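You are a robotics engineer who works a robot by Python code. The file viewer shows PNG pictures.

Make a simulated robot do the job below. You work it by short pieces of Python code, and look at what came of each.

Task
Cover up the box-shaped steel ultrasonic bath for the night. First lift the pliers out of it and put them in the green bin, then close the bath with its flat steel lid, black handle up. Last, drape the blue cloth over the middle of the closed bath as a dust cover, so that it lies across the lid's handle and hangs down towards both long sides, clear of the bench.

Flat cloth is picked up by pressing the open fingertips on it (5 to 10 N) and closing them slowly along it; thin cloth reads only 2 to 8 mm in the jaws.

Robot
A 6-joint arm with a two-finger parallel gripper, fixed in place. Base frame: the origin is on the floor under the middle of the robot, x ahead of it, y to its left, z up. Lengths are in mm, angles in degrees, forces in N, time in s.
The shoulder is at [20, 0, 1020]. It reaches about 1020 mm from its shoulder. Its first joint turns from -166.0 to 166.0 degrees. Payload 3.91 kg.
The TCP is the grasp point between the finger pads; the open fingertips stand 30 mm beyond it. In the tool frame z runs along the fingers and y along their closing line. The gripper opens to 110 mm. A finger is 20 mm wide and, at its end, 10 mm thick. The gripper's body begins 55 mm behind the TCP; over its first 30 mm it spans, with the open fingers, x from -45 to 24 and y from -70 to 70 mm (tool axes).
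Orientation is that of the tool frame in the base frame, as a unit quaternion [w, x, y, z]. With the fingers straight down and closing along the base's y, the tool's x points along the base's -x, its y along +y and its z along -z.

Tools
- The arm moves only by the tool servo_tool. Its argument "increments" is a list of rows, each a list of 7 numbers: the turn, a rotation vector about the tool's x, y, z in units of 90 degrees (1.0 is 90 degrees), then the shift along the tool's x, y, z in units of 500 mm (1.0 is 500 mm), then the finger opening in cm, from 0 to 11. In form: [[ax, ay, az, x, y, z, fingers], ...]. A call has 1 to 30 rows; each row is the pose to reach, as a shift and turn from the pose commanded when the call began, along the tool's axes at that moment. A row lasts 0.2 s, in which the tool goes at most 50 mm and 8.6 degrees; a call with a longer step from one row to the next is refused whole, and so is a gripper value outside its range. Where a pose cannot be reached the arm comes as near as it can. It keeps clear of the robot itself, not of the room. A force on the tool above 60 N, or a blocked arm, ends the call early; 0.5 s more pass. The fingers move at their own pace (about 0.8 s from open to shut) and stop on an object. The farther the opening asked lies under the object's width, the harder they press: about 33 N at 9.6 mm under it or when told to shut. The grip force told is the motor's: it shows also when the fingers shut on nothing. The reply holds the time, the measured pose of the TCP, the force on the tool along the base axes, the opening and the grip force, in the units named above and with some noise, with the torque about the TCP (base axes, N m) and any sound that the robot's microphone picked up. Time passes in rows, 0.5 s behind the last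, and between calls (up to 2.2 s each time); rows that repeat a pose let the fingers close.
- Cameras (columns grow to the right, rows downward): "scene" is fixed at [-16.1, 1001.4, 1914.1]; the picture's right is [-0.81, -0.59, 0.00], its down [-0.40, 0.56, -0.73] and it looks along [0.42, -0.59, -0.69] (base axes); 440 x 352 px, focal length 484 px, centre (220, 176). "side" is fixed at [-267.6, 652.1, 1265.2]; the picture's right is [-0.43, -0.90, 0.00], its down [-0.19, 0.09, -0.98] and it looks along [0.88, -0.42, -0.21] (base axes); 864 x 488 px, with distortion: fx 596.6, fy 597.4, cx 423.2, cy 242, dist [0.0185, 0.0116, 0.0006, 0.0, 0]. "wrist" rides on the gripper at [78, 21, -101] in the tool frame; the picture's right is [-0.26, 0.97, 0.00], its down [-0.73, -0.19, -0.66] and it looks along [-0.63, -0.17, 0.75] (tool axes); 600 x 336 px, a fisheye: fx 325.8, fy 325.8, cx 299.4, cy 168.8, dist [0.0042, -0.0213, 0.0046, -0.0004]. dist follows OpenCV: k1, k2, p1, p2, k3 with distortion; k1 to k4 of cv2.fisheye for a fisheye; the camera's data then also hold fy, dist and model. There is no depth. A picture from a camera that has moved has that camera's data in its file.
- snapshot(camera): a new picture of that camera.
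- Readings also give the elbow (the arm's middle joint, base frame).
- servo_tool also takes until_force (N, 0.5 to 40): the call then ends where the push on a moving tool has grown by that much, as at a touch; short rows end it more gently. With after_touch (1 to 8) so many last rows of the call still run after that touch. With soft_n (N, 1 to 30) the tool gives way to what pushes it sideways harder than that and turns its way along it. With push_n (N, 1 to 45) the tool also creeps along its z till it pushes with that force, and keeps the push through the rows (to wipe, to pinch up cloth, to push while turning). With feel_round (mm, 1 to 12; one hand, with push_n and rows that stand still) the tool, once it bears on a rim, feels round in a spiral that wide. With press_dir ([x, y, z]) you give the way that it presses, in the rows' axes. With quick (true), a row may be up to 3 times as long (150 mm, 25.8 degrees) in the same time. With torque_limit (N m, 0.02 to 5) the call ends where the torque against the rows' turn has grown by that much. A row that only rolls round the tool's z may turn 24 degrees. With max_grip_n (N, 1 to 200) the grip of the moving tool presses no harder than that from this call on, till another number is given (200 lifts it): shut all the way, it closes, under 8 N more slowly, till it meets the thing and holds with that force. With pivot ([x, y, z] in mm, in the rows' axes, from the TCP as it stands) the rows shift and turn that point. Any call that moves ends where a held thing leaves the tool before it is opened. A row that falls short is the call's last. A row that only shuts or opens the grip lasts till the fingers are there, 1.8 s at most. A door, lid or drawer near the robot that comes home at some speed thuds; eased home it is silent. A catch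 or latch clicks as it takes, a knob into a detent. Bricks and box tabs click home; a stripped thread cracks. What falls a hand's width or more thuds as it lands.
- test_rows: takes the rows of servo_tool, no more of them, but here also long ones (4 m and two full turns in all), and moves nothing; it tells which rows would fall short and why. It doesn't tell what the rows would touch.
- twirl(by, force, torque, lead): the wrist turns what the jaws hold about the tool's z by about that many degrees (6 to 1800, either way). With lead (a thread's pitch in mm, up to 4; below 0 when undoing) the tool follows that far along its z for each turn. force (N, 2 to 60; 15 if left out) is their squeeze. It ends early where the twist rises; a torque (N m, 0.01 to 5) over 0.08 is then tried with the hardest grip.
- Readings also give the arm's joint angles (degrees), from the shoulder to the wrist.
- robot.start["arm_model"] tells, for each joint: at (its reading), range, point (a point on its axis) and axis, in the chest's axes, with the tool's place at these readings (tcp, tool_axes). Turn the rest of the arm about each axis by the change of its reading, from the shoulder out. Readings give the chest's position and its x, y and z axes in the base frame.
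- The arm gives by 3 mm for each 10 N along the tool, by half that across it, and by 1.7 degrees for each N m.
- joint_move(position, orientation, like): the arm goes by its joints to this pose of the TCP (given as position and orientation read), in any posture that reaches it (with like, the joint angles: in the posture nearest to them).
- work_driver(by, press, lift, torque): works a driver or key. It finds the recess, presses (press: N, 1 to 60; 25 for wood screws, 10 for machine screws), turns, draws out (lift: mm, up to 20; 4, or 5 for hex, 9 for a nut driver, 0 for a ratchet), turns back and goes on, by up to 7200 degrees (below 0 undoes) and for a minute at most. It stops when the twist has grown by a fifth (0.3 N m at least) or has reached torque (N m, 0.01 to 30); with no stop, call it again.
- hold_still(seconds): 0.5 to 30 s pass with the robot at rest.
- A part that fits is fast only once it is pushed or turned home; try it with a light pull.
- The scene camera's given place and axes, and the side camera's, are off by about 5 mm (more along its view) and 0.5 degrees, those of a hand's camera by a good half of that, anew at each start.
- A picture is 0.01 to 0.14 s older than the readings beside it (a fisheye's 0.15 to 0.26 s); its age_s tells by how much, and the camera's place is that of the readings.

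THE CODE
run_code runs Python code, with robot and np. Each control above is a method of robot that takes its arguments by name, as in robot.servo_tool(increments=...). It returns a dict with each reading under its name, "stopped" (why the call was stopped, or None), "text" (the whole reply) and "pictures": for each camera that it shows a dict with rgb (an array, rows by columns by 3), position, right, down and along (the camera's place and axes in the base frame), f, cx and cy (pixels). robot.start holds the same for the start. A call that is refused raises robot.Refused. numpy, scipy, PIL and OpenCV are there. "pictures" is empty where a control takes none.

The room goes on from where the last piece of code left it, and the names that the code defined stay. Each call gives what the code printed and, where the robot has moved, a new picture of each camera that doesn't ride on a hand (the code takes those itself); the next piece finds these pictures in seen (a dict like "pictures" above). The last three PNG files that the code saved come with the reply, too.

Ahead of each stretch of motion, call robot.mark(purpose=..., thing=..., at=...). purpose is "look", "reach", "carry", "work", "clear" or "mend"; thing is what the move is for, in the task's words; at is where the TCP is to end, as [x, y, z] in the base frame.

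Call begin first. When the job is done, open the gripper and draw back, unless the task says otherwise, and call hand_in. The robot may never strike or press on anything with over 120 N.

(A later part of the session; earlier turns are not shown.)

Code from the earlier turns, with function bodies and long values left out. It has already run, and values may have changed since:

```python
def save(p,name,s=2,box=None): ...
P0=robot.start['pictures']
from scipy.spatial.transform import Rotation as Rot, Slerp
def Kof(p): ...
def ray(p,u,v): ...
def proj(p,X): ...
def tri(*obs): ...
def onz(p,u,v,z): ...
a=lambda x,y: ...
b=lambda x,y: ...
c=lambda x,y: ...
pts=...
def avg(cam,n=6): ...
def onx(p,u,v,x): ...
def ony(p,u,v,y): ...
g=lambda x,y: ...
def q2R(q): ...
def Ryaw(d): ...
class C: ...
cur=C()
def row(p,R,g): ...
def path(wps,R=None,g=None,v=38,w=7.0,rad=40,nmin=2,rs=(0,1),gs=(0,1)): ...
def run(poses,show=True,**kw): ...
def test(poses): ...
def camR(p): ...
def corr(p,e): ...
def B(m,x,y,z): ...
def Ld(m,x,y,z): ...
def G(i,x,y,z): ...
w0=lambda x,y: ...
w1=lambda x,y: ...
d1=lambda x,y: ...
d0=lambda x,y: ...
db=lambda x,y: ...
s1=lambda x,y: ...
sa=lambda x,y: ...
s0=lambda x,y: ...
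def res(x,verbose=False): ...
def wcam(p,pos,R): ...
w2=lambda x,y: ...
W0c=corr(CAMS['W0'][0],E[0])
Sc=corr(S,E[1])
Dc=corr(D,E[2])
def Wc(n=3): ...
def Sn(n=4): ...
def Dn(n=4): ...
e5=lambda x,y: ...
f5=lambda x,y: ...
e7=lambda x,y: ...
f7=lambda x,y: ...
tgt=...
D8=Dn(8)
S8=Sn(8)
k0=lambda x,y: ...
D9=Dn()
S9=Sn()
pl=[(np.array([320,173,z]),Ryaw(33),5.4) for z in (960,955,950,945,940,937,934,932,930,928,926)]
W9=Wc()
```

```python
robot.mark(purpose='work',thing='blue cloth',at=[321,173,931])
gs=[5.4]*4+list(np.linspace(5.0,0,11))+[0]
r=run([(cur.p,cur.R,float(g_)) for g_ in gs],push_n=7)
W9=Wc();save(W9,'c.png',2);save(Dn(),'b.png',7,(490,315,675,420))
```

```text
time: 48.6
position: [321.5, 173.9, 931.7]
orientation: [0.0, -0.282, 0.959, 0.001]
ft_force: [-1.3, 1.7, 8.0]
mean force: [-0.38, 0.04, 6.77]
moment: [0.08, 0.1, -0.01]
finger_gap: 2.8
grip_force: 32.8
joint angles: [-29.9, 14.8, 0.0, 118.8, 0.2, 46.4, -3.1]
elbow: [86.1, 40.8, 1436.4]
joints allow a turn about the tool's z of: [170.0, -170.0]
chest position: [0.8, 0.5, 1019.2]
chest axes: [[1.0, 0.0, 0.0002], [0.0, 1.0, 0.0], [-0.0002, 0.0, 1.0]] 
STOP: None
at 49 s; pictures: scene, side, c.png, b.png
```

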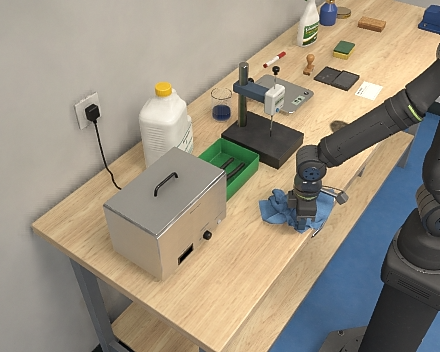

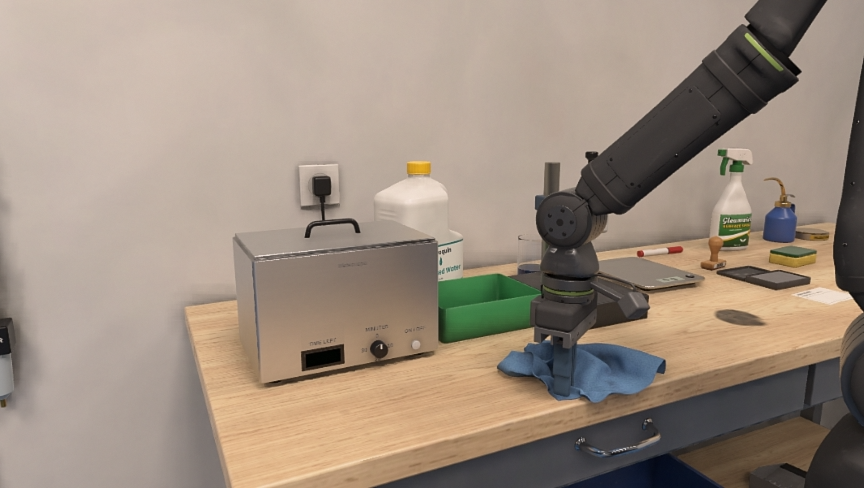

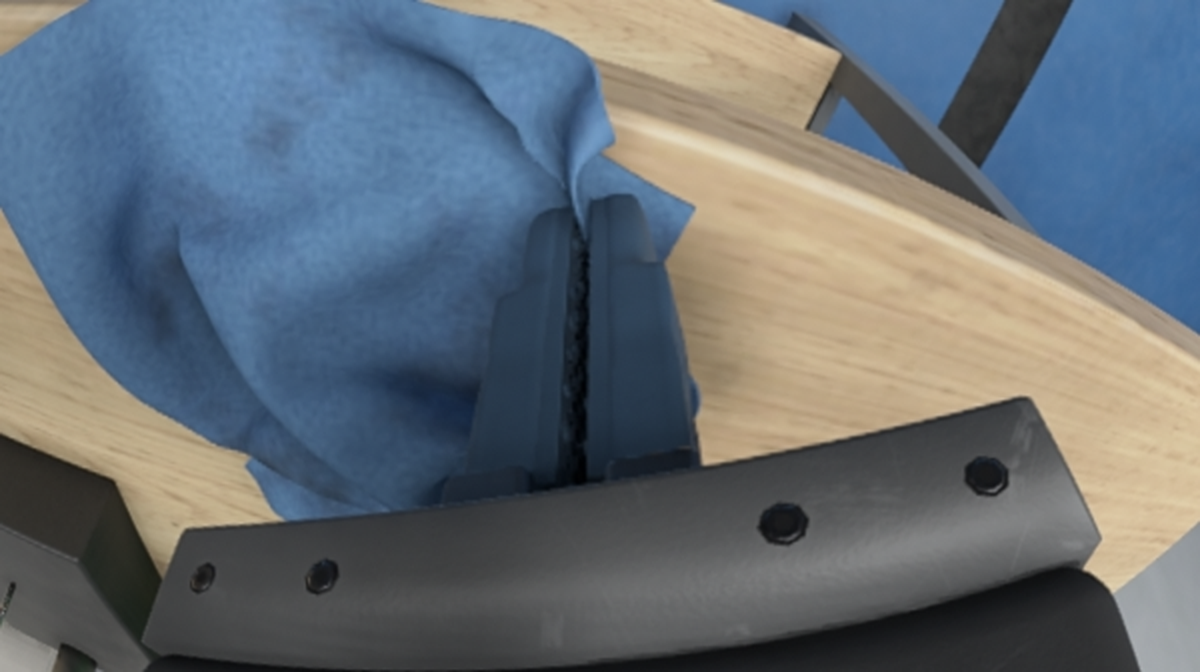

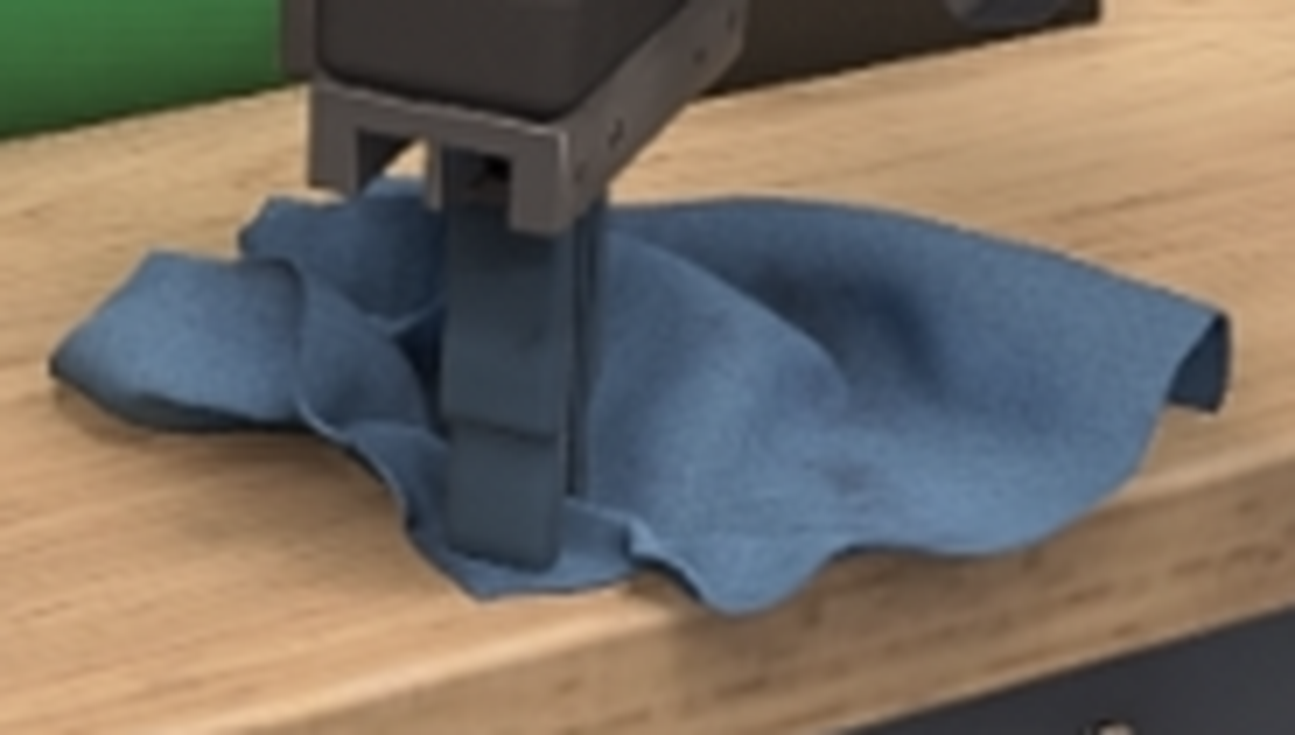

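```python
cur.p=np.array([320.3,173.2,929.7]);cur.R=Ryaw(33);cur.g=0
robot.mark(purpose='carry',thing='blue cloth',at=[370,200,1320])
r=run(path([(322,173,960),(355,165,1150),(370,200,1320)],v=24,rad=60))
W10=Wc();D10=Dn();S10=Sn();save(W10,'c.png',2);save(D10,'b.png',3,(420,40,700,420));save(S10,'a.png',5,(230,70,380,250))
```

```text
time: 52.9
position: [369.9, 198.8, 1319.4]
orientation: [0.0, -0.282, 0.959, 0.0]
ft_force: [-0.5, -0.3, 0.5]
moment: [0.02, 0.0, 0.02]
finger_gap: 2.8
grip_force: 33.0
joint angles: [-29.6, 5.4, 0.0, 68.5, 0.0, 106.2, -3.2]
elbow: [27.2, 5.7, 1438.3]
joints allow a turn about the tool's z of: [170.0, -160.0]
chest position: [1.0, 0.5, 1019.2]
chest axes: [[1.0, 0.0, 0.0], [0.0, 1.0, 0.0], [0.0, 0.0, 1.0]] 
STOP: None
at 57 s; pictures: scene, side, c.png, b.png, a.png
```

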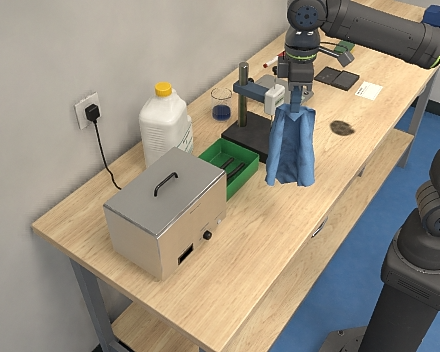

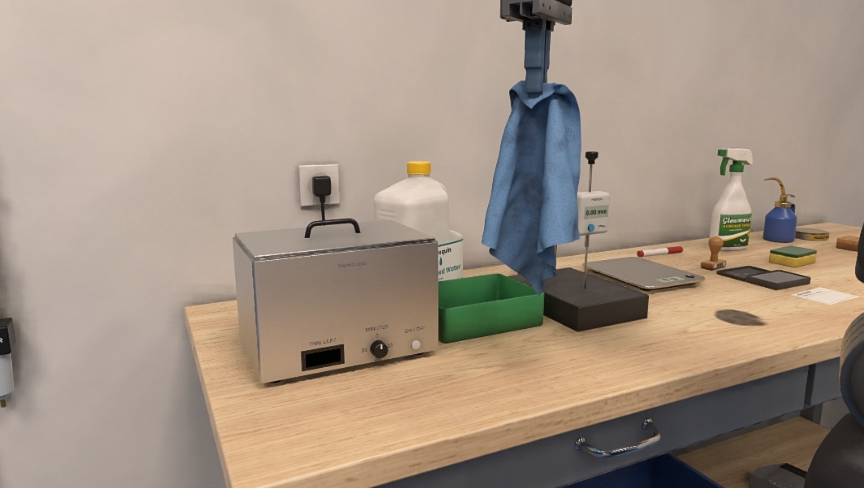

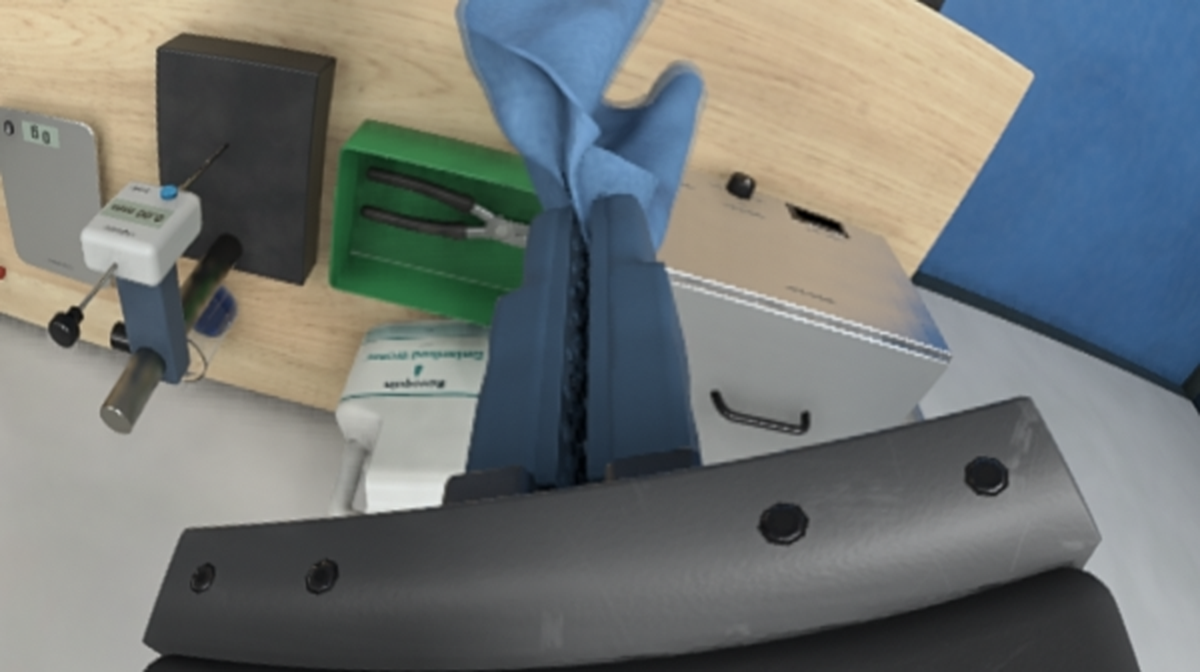

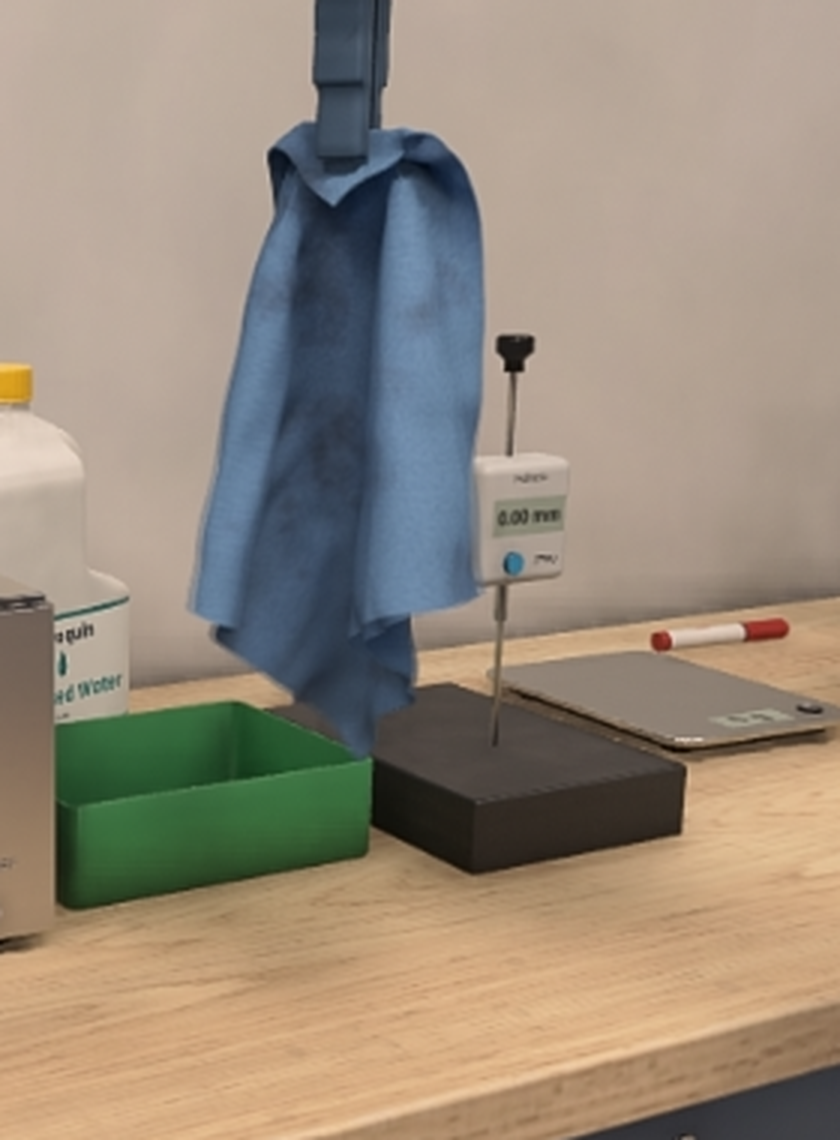

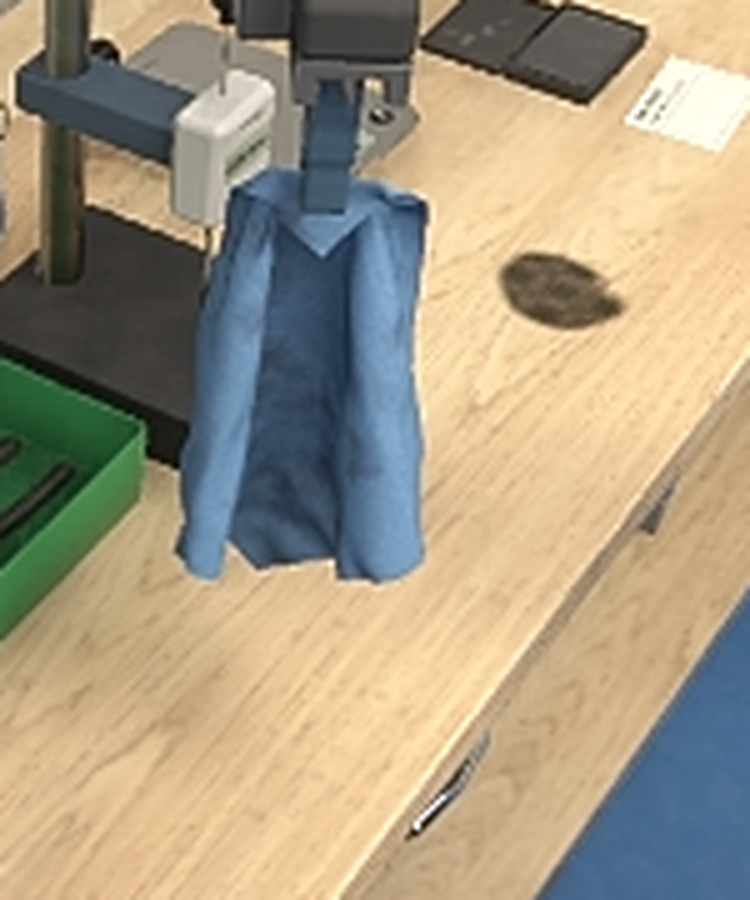

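```python
e=lambda x,y:(D10,420+x/3-.5,40+y/3-.5); f=lambda x,y:(S10,230+x/5-.5,70+y/5-.5)
print('flap',tri(e(334,205),f(323,257)))
print('left',tri(e(190,608),f(177,552)),tri(e(238,622),f(220,578)))
print('right',tri(e(480,597),f(424,555)),tri(e(350,637),f(337,577)))
print('bottom',tri(e(366,760),f(300,560)))
for xx in (370,390,410,430): print(xx,onx(*e(366,760),xx),(proj(S10,onx(*e(366,760),xx))[0]-[230,70])*5)
def Rt(t,yaw=-90): return Rot.from_euler('y',-t,degrees=True)*Ryaw(yaw)
def tip2tcp(p,R): return np.array(p,float)-R.apply([0,0,30])
for t in (15,20,25):
    R=Rt(t);print(t,R.apply([0,0,1]).round(2),R.apply([0,1,0]).round(2))
    test([(np.array([390,300,1320]),Rt(0,-30),0)]+[(tip2tcp(p,R),R,0) for p in [(450,400,1300),(520,400,1300),(590,400,1260),(650,400,1200),(700,400,1130),(715,400,1080)]])
save(Dn(1),'b.png',5,(460,60,620,310));save(Sn(1),'a.png',9,(250,85,335,200))
```

```text
flap (array([ 360.4,  211.6, 1268.2]), [0.3, 0.3])
left (array([ 399.4,  252.7, 1095.6]), [0.6, 0.6]) (array([ 374.2,  247.6, 1091.8]), [3.2, 3.2])
right (array([ 292.3,  190.2, 1111.4]), [6.8, 6.8]) (array([ 327.7,  219.5, 1093.9]), [0.1, 0.1])
bottom (array([ 381. ,  161.4, 1022.3]), [7.3, 7.3])
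370 [ 370.   177.1 1023.4] [290.4348137  590.92860023]
390 [ 390.   162.1 1015.8] [270.93056949 569.3793092 ]
410 [ 410.   147.  1008.1] [252.17775317 548.60012228]
430 [ 430.   132.  1000.5] [233.98169996 528.49720419]
15 [ 0.26  0.   -0.97] [0.97 0.   0.26]
every row is in reach
20 [ 0.34 -0.   -0.94] [0.94 0.   0.34]
every row is in reach
25 [ 0.42  0.   -0.91] [0.91 0.   0.42]
every row is in reach
at 57 s; pictures: scene, side, b.png, a.png
```

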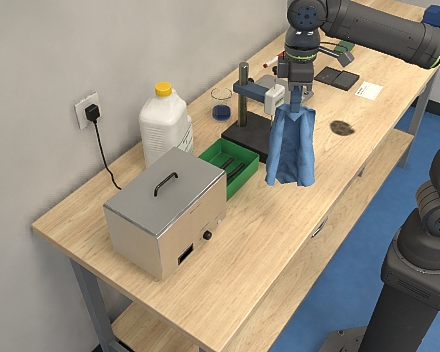

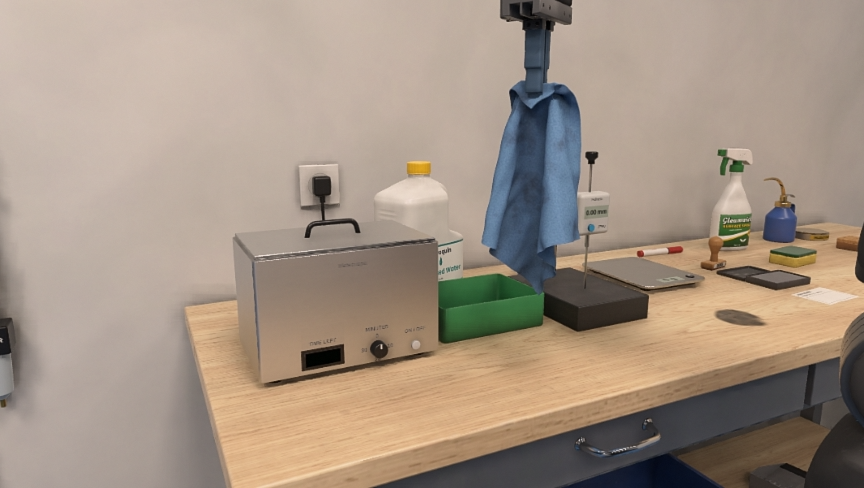

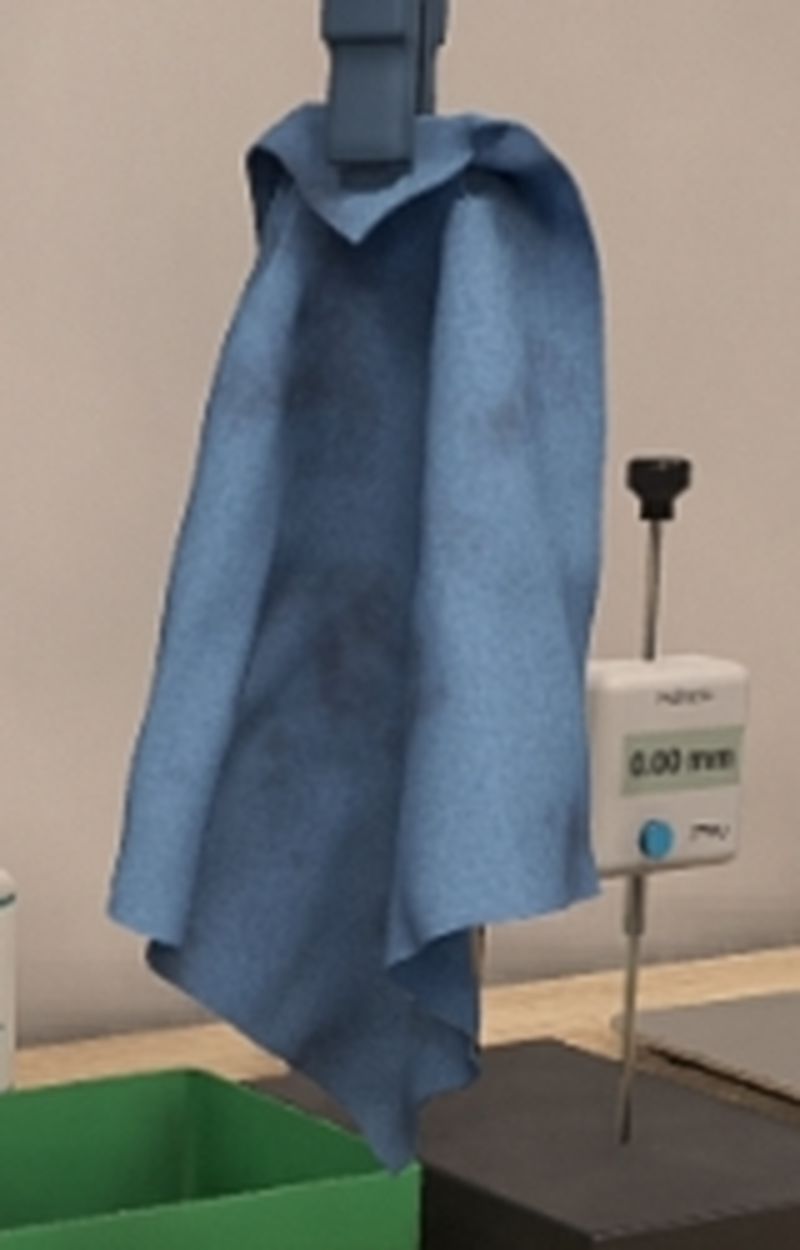

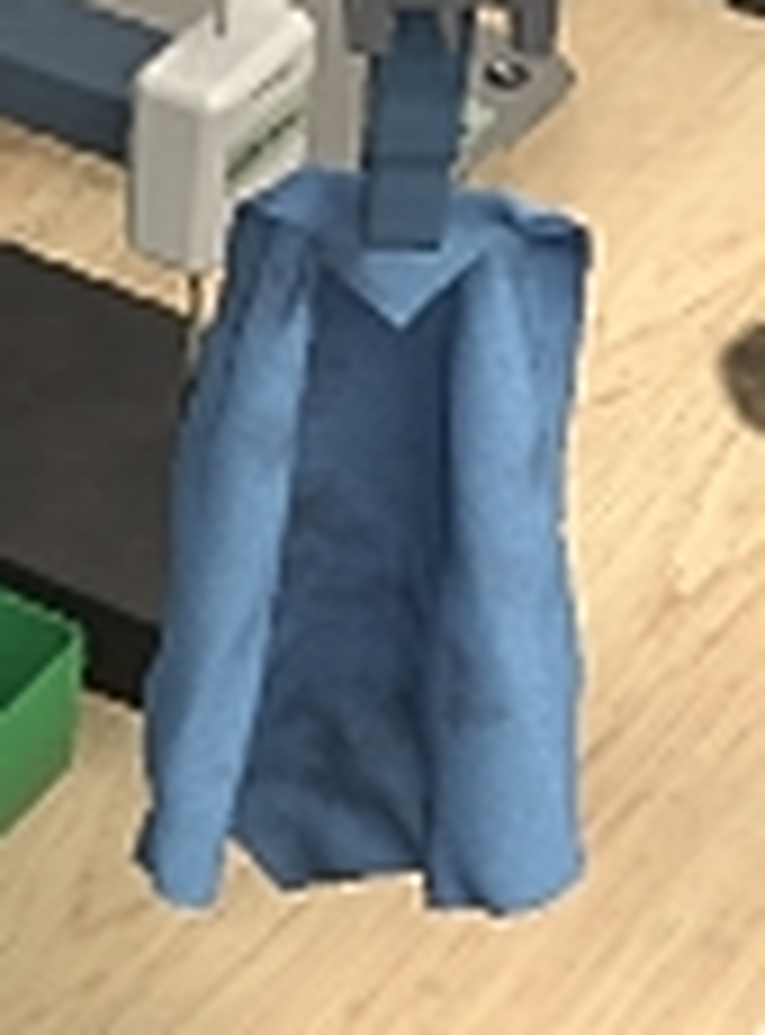

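```python
RD=Rt(17)
robot.mark(purpose='carry',thing='blue cloth',at=[float(v) for v in tip2tcp((712,397,1090),RD)])
pl=path([(385,385,1295),tip2tcp((445,397,1256),RD)],R=RD,v=24,w=7,rad=50,rs=(0,0.95))
print(len(pl));r=run(pl)
D11=Dn(2);S11=Sn(2);save(D11,'b.png',3,(200,40,540,400));save(S11,'a.png',6,(95,110,260,290))
```

```text
21
time: 62.0
position: [434.3, 395.1, 1284.9]
orientation: [0.106, 0.697, 0.701, 0.107]
ft_force: [0.1, -0.3, -0.4]
moment: [-0.04, 0.02, 0.05]
finger_gap: 2.5
grip_force: 33.0
joint angles: [-48.2, 22.7, 0.0, 54.3, -12.8, 91.2, 136.4]
elbow: [107.4, 98.6, 1418.3]
joints allow a turn about the tool's z of: [30.0, -300.0]
chest position: [1.0, 0.5, 1019.2]
chest axes: [[1.0, 0.0, 0.0], [0.0, 1.0, 0.0], [0.0, 0.0, 1.0]] 
STOP: None
at 65 s; pictures: scene, side, b.png, a.png
```

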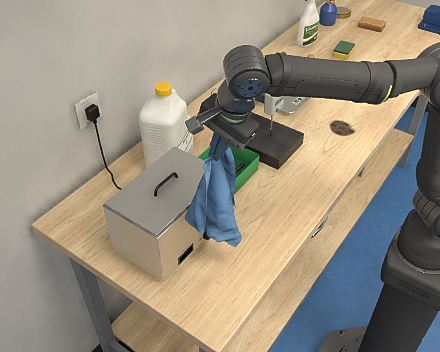

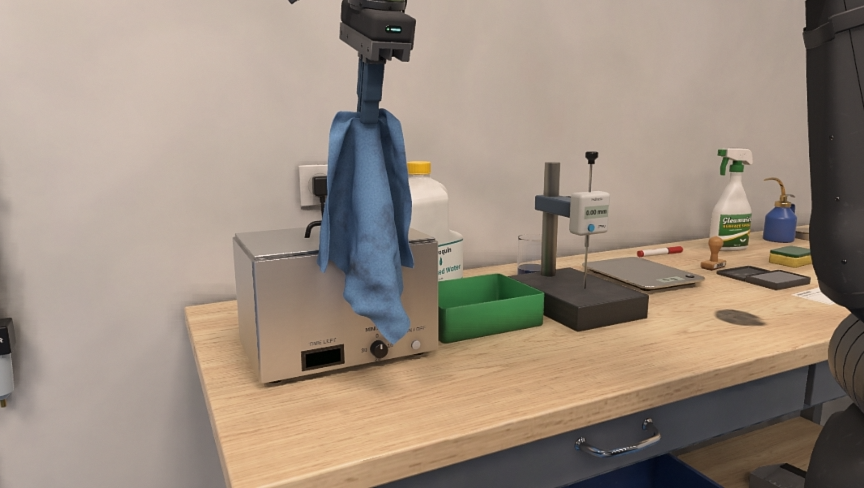

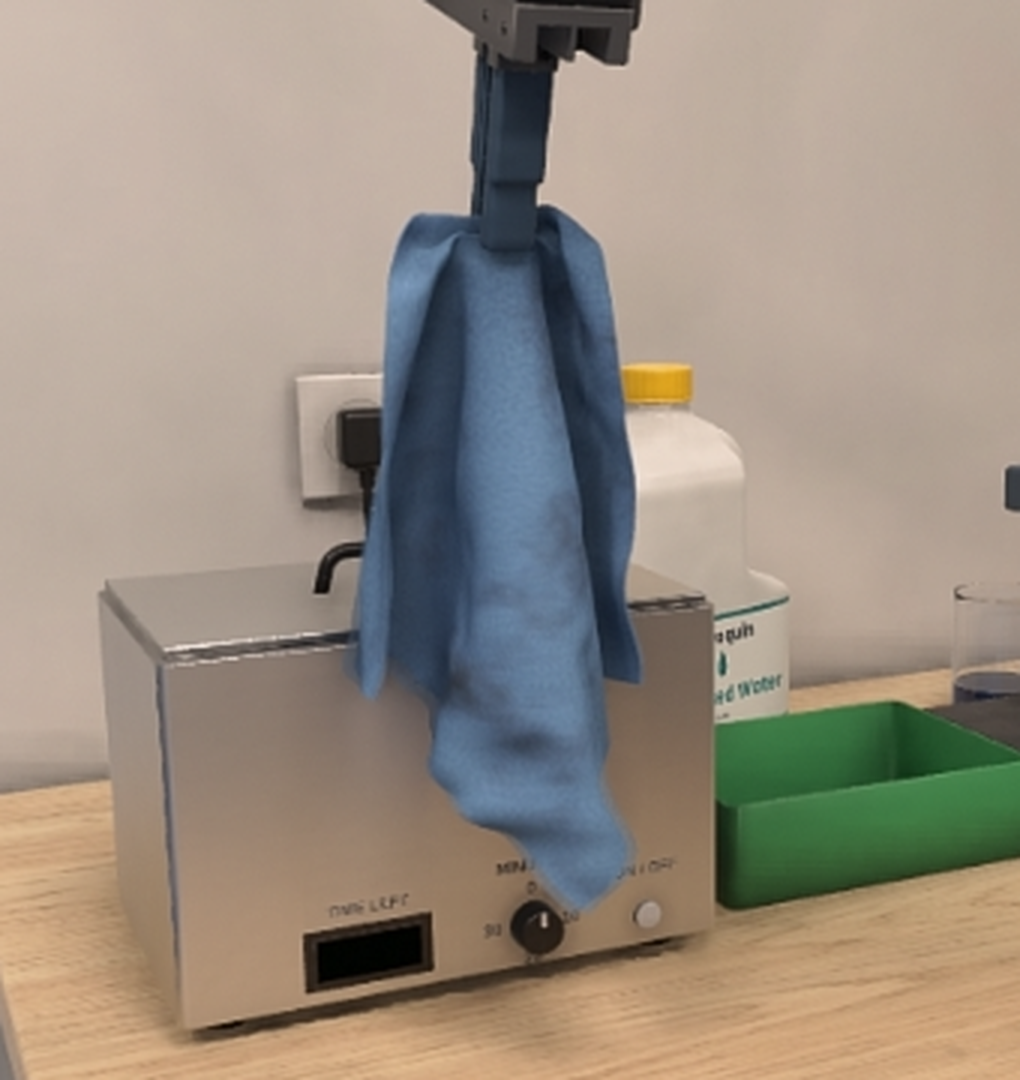

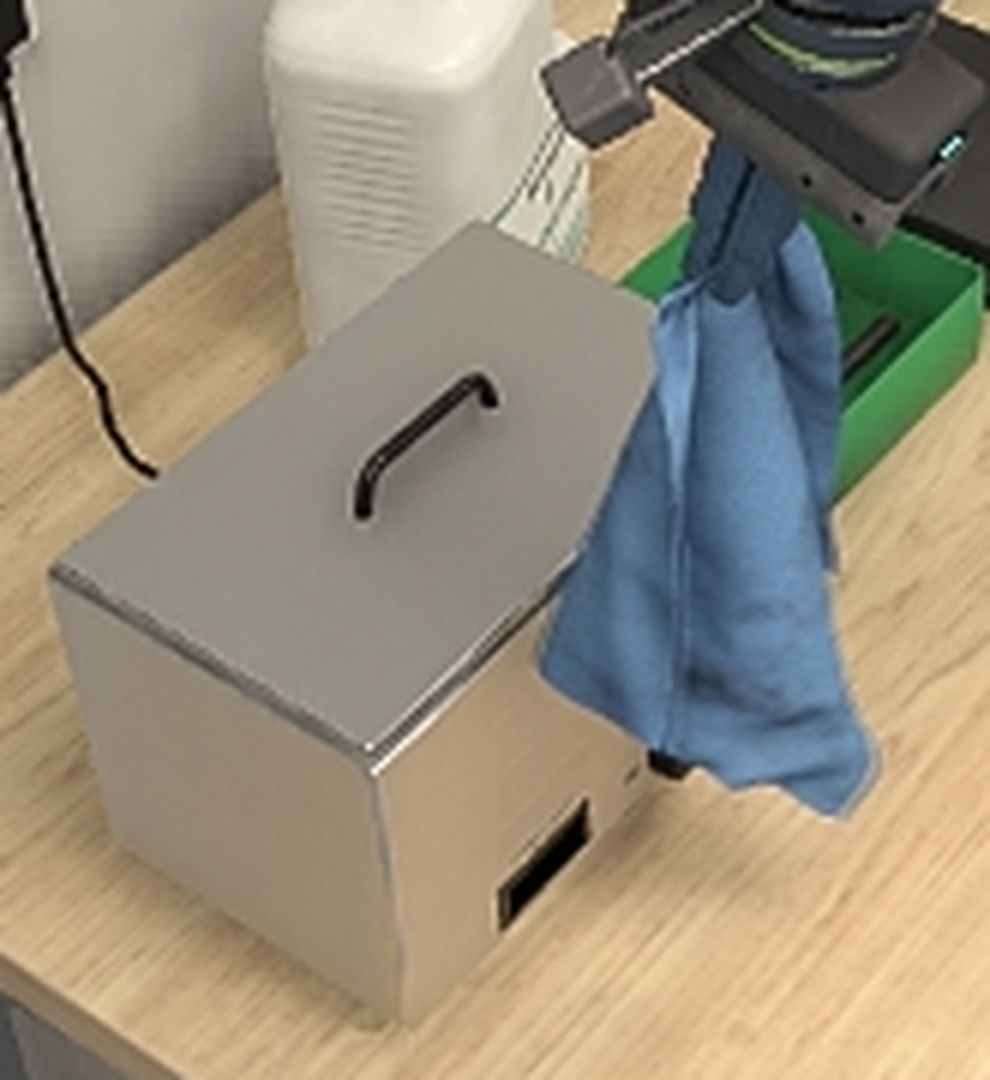

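```python
robot.mark(purpose='carry',thing='blue cloth',at=[float(v) for v in tip2tcp((712,400,1090),RD)])
pl=path([tip2tcp(p,RD) for p in [(530,400,1248),(598,400,1218),(648,400,1175)]],v=13,rad=40)
print(len(pl));r=run(pl)
D11=Dn(2);S11=Sn(2);save(D11,'b.png',4,(200,90,480,400));save(S11,'a.png',7,(95,110,250,290));save(Wc(),'c.png',2)
```

```text
20
time: 69.7
position: [638.1, 400.4, 1202.2]
orientation: [0.106, 0.697, 0.701, 0.107]
ft_force: [0.0, 0.7, 0.5]
moment: [0.02, 0.0, 0.05]
finger_gap: 2.5
grip_force: 32.7
joint angles: [-35.6, 47.9, 0.0, 27.0, -9.9, 90.7, 123.9]
elbow: [255.8, 170.0, 1324.9]
joints allow a turn about the tool's z of: [40.0, -290.0]
chest position: [1.0, 0.5, 1019.2]
chest axes: [[1.0, 0.0, 0.0], [0.0, 1.0, 0.0], [0.0, 0.0, 1.0]] 
STOP: None
at 70 s; pictures: scene, side, b.png, a.png, c.png
```

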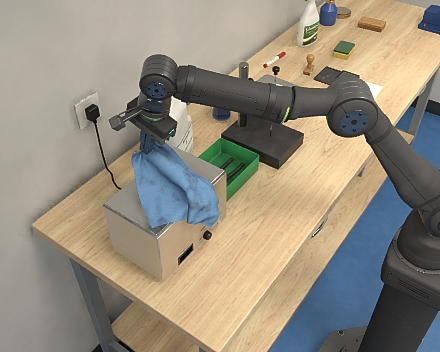

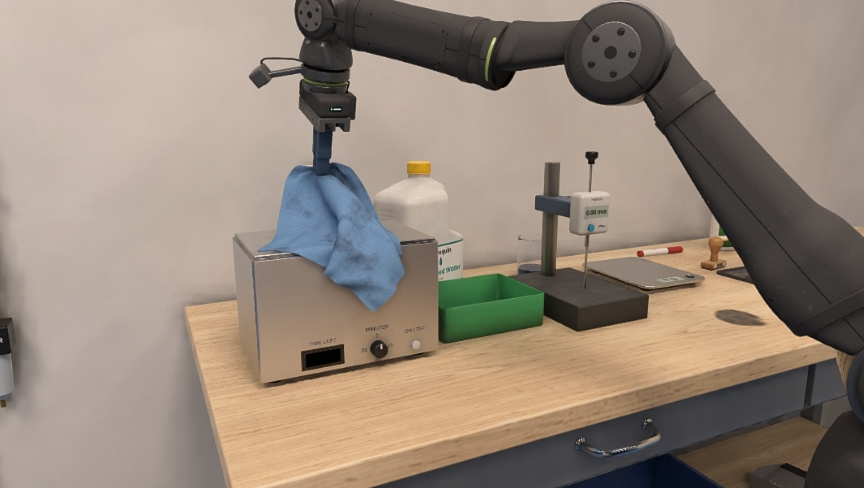

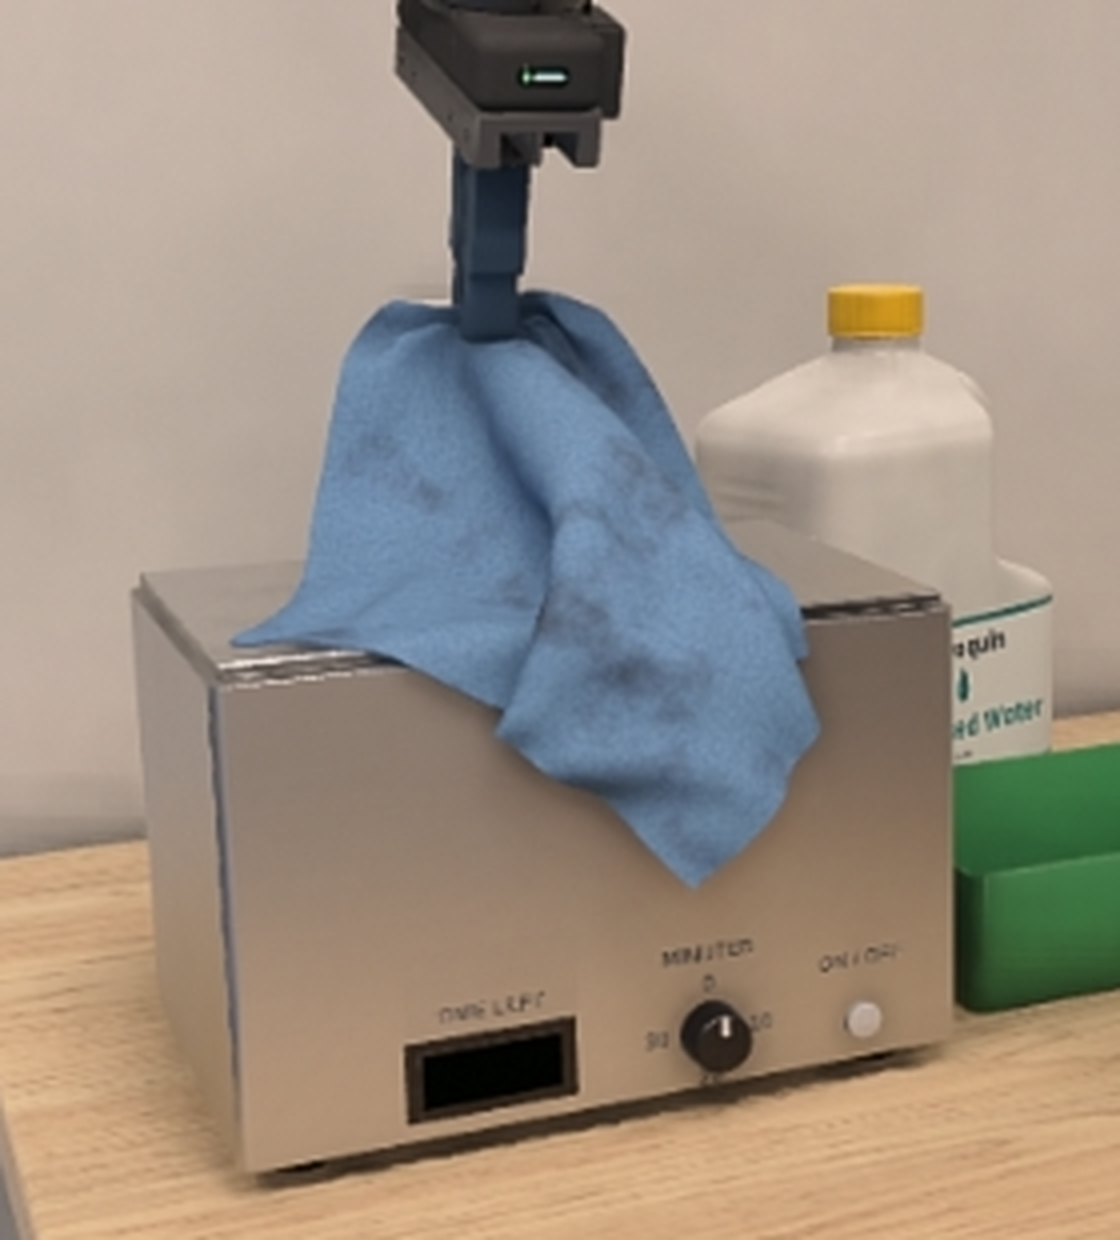

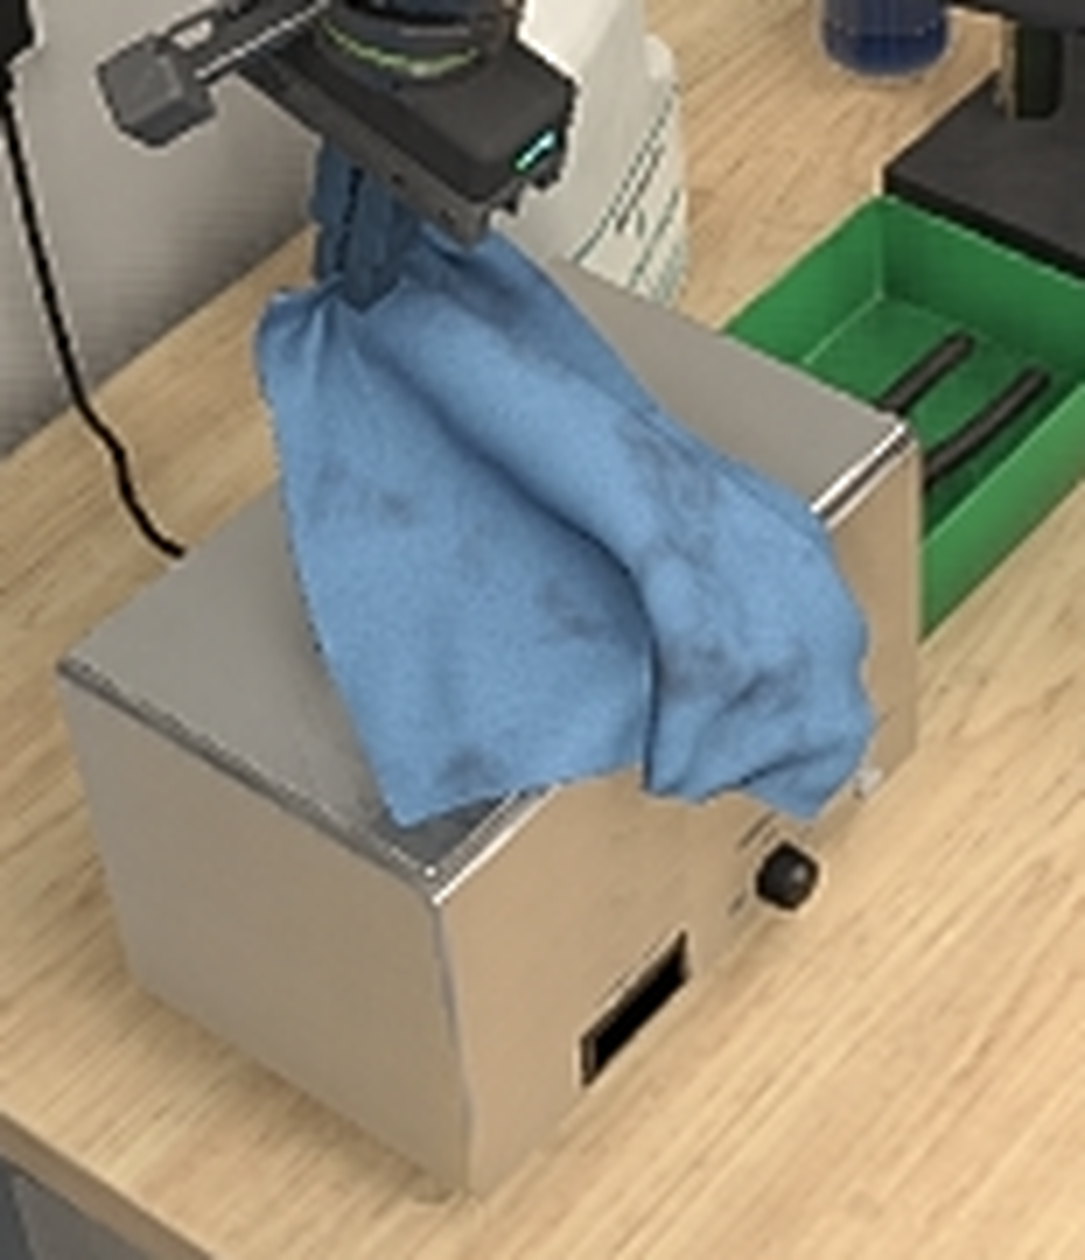

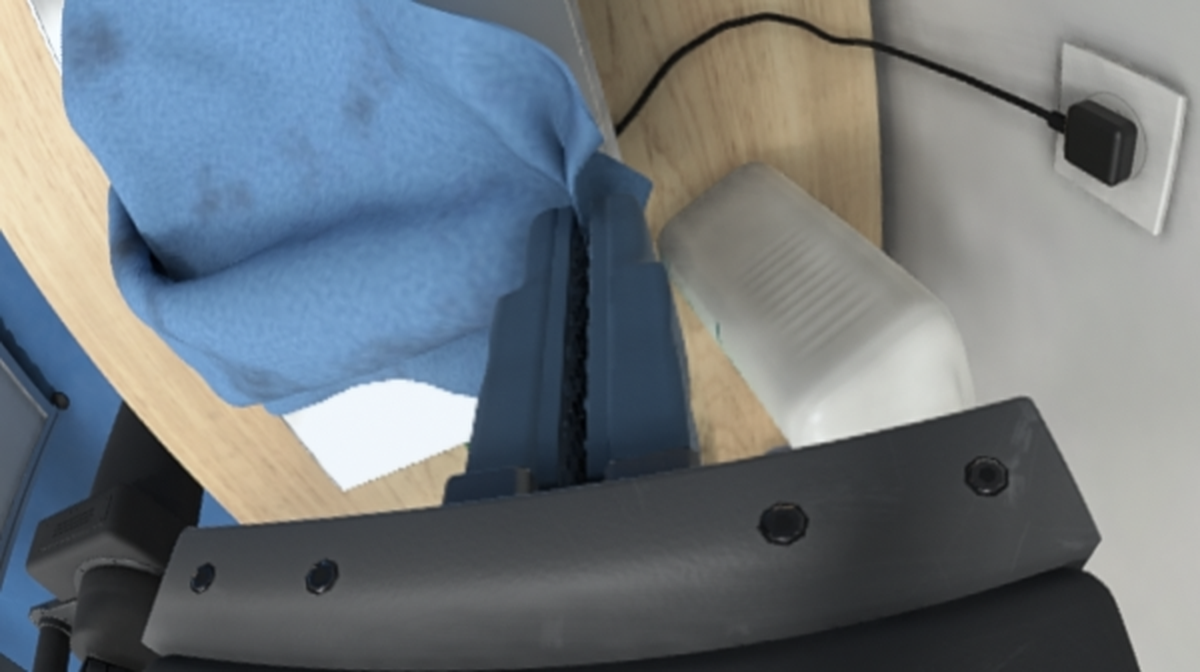

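```python
print('tail',tri((D11,200+697/4-.5,90+888/4-.5),(S11,95+815/7-.5,110+818/7-.5)))
RE=Rt(20)
robot.mark(purpose='carry',thing='blue cloth',at=[float(v) for v in tip2tcp((708,400,1088),RE)])
pl=path([tip2tcp(p,RE) for p in [(698,400,1128),(708,400,1088)]],R=RE,v=11,rad=30)
test(pl);r=run(pl)
D11=Dn(2);S11=Sn(2);W11=Wc();save(D11,'b.png',4,(200,130,480,400));save(S11,'a.png',7,(85,110,250,290));save(W11,'c.png',2)
```

```text
tail (array([469.1, 382.9, 997. ]), [0.1, 0.1])
every row is in reach
time: 72.6
position: [697.6, 400.4, 1116.8]
orientation: [0.123, 0.696, 0.697, 0.125]
ft_force: [-0.3, 0.7, -0.3]
moment: [0.0, -0.03, 0.04]
finger_gap: 2.5
grip_force: 33.1
joint angles: [-33.3, 55.0, 0.0, 27.4, -10.9, 80.7, 123.4]
elbow: [294.7, 177.3, 1284.9]
joints allow a turn about the tool's z of: [40.0, -290.0]
chest position: [1.0, 0.5, 1019.2]
chest axes: [[1.0, 0.0, 0.0], [0.0, 1.0, 0.0], [0.0, 0.0, 1.0]] 
STOP: None
at 73 s; pictures: scene, side, b.png, a.png, c.png
```

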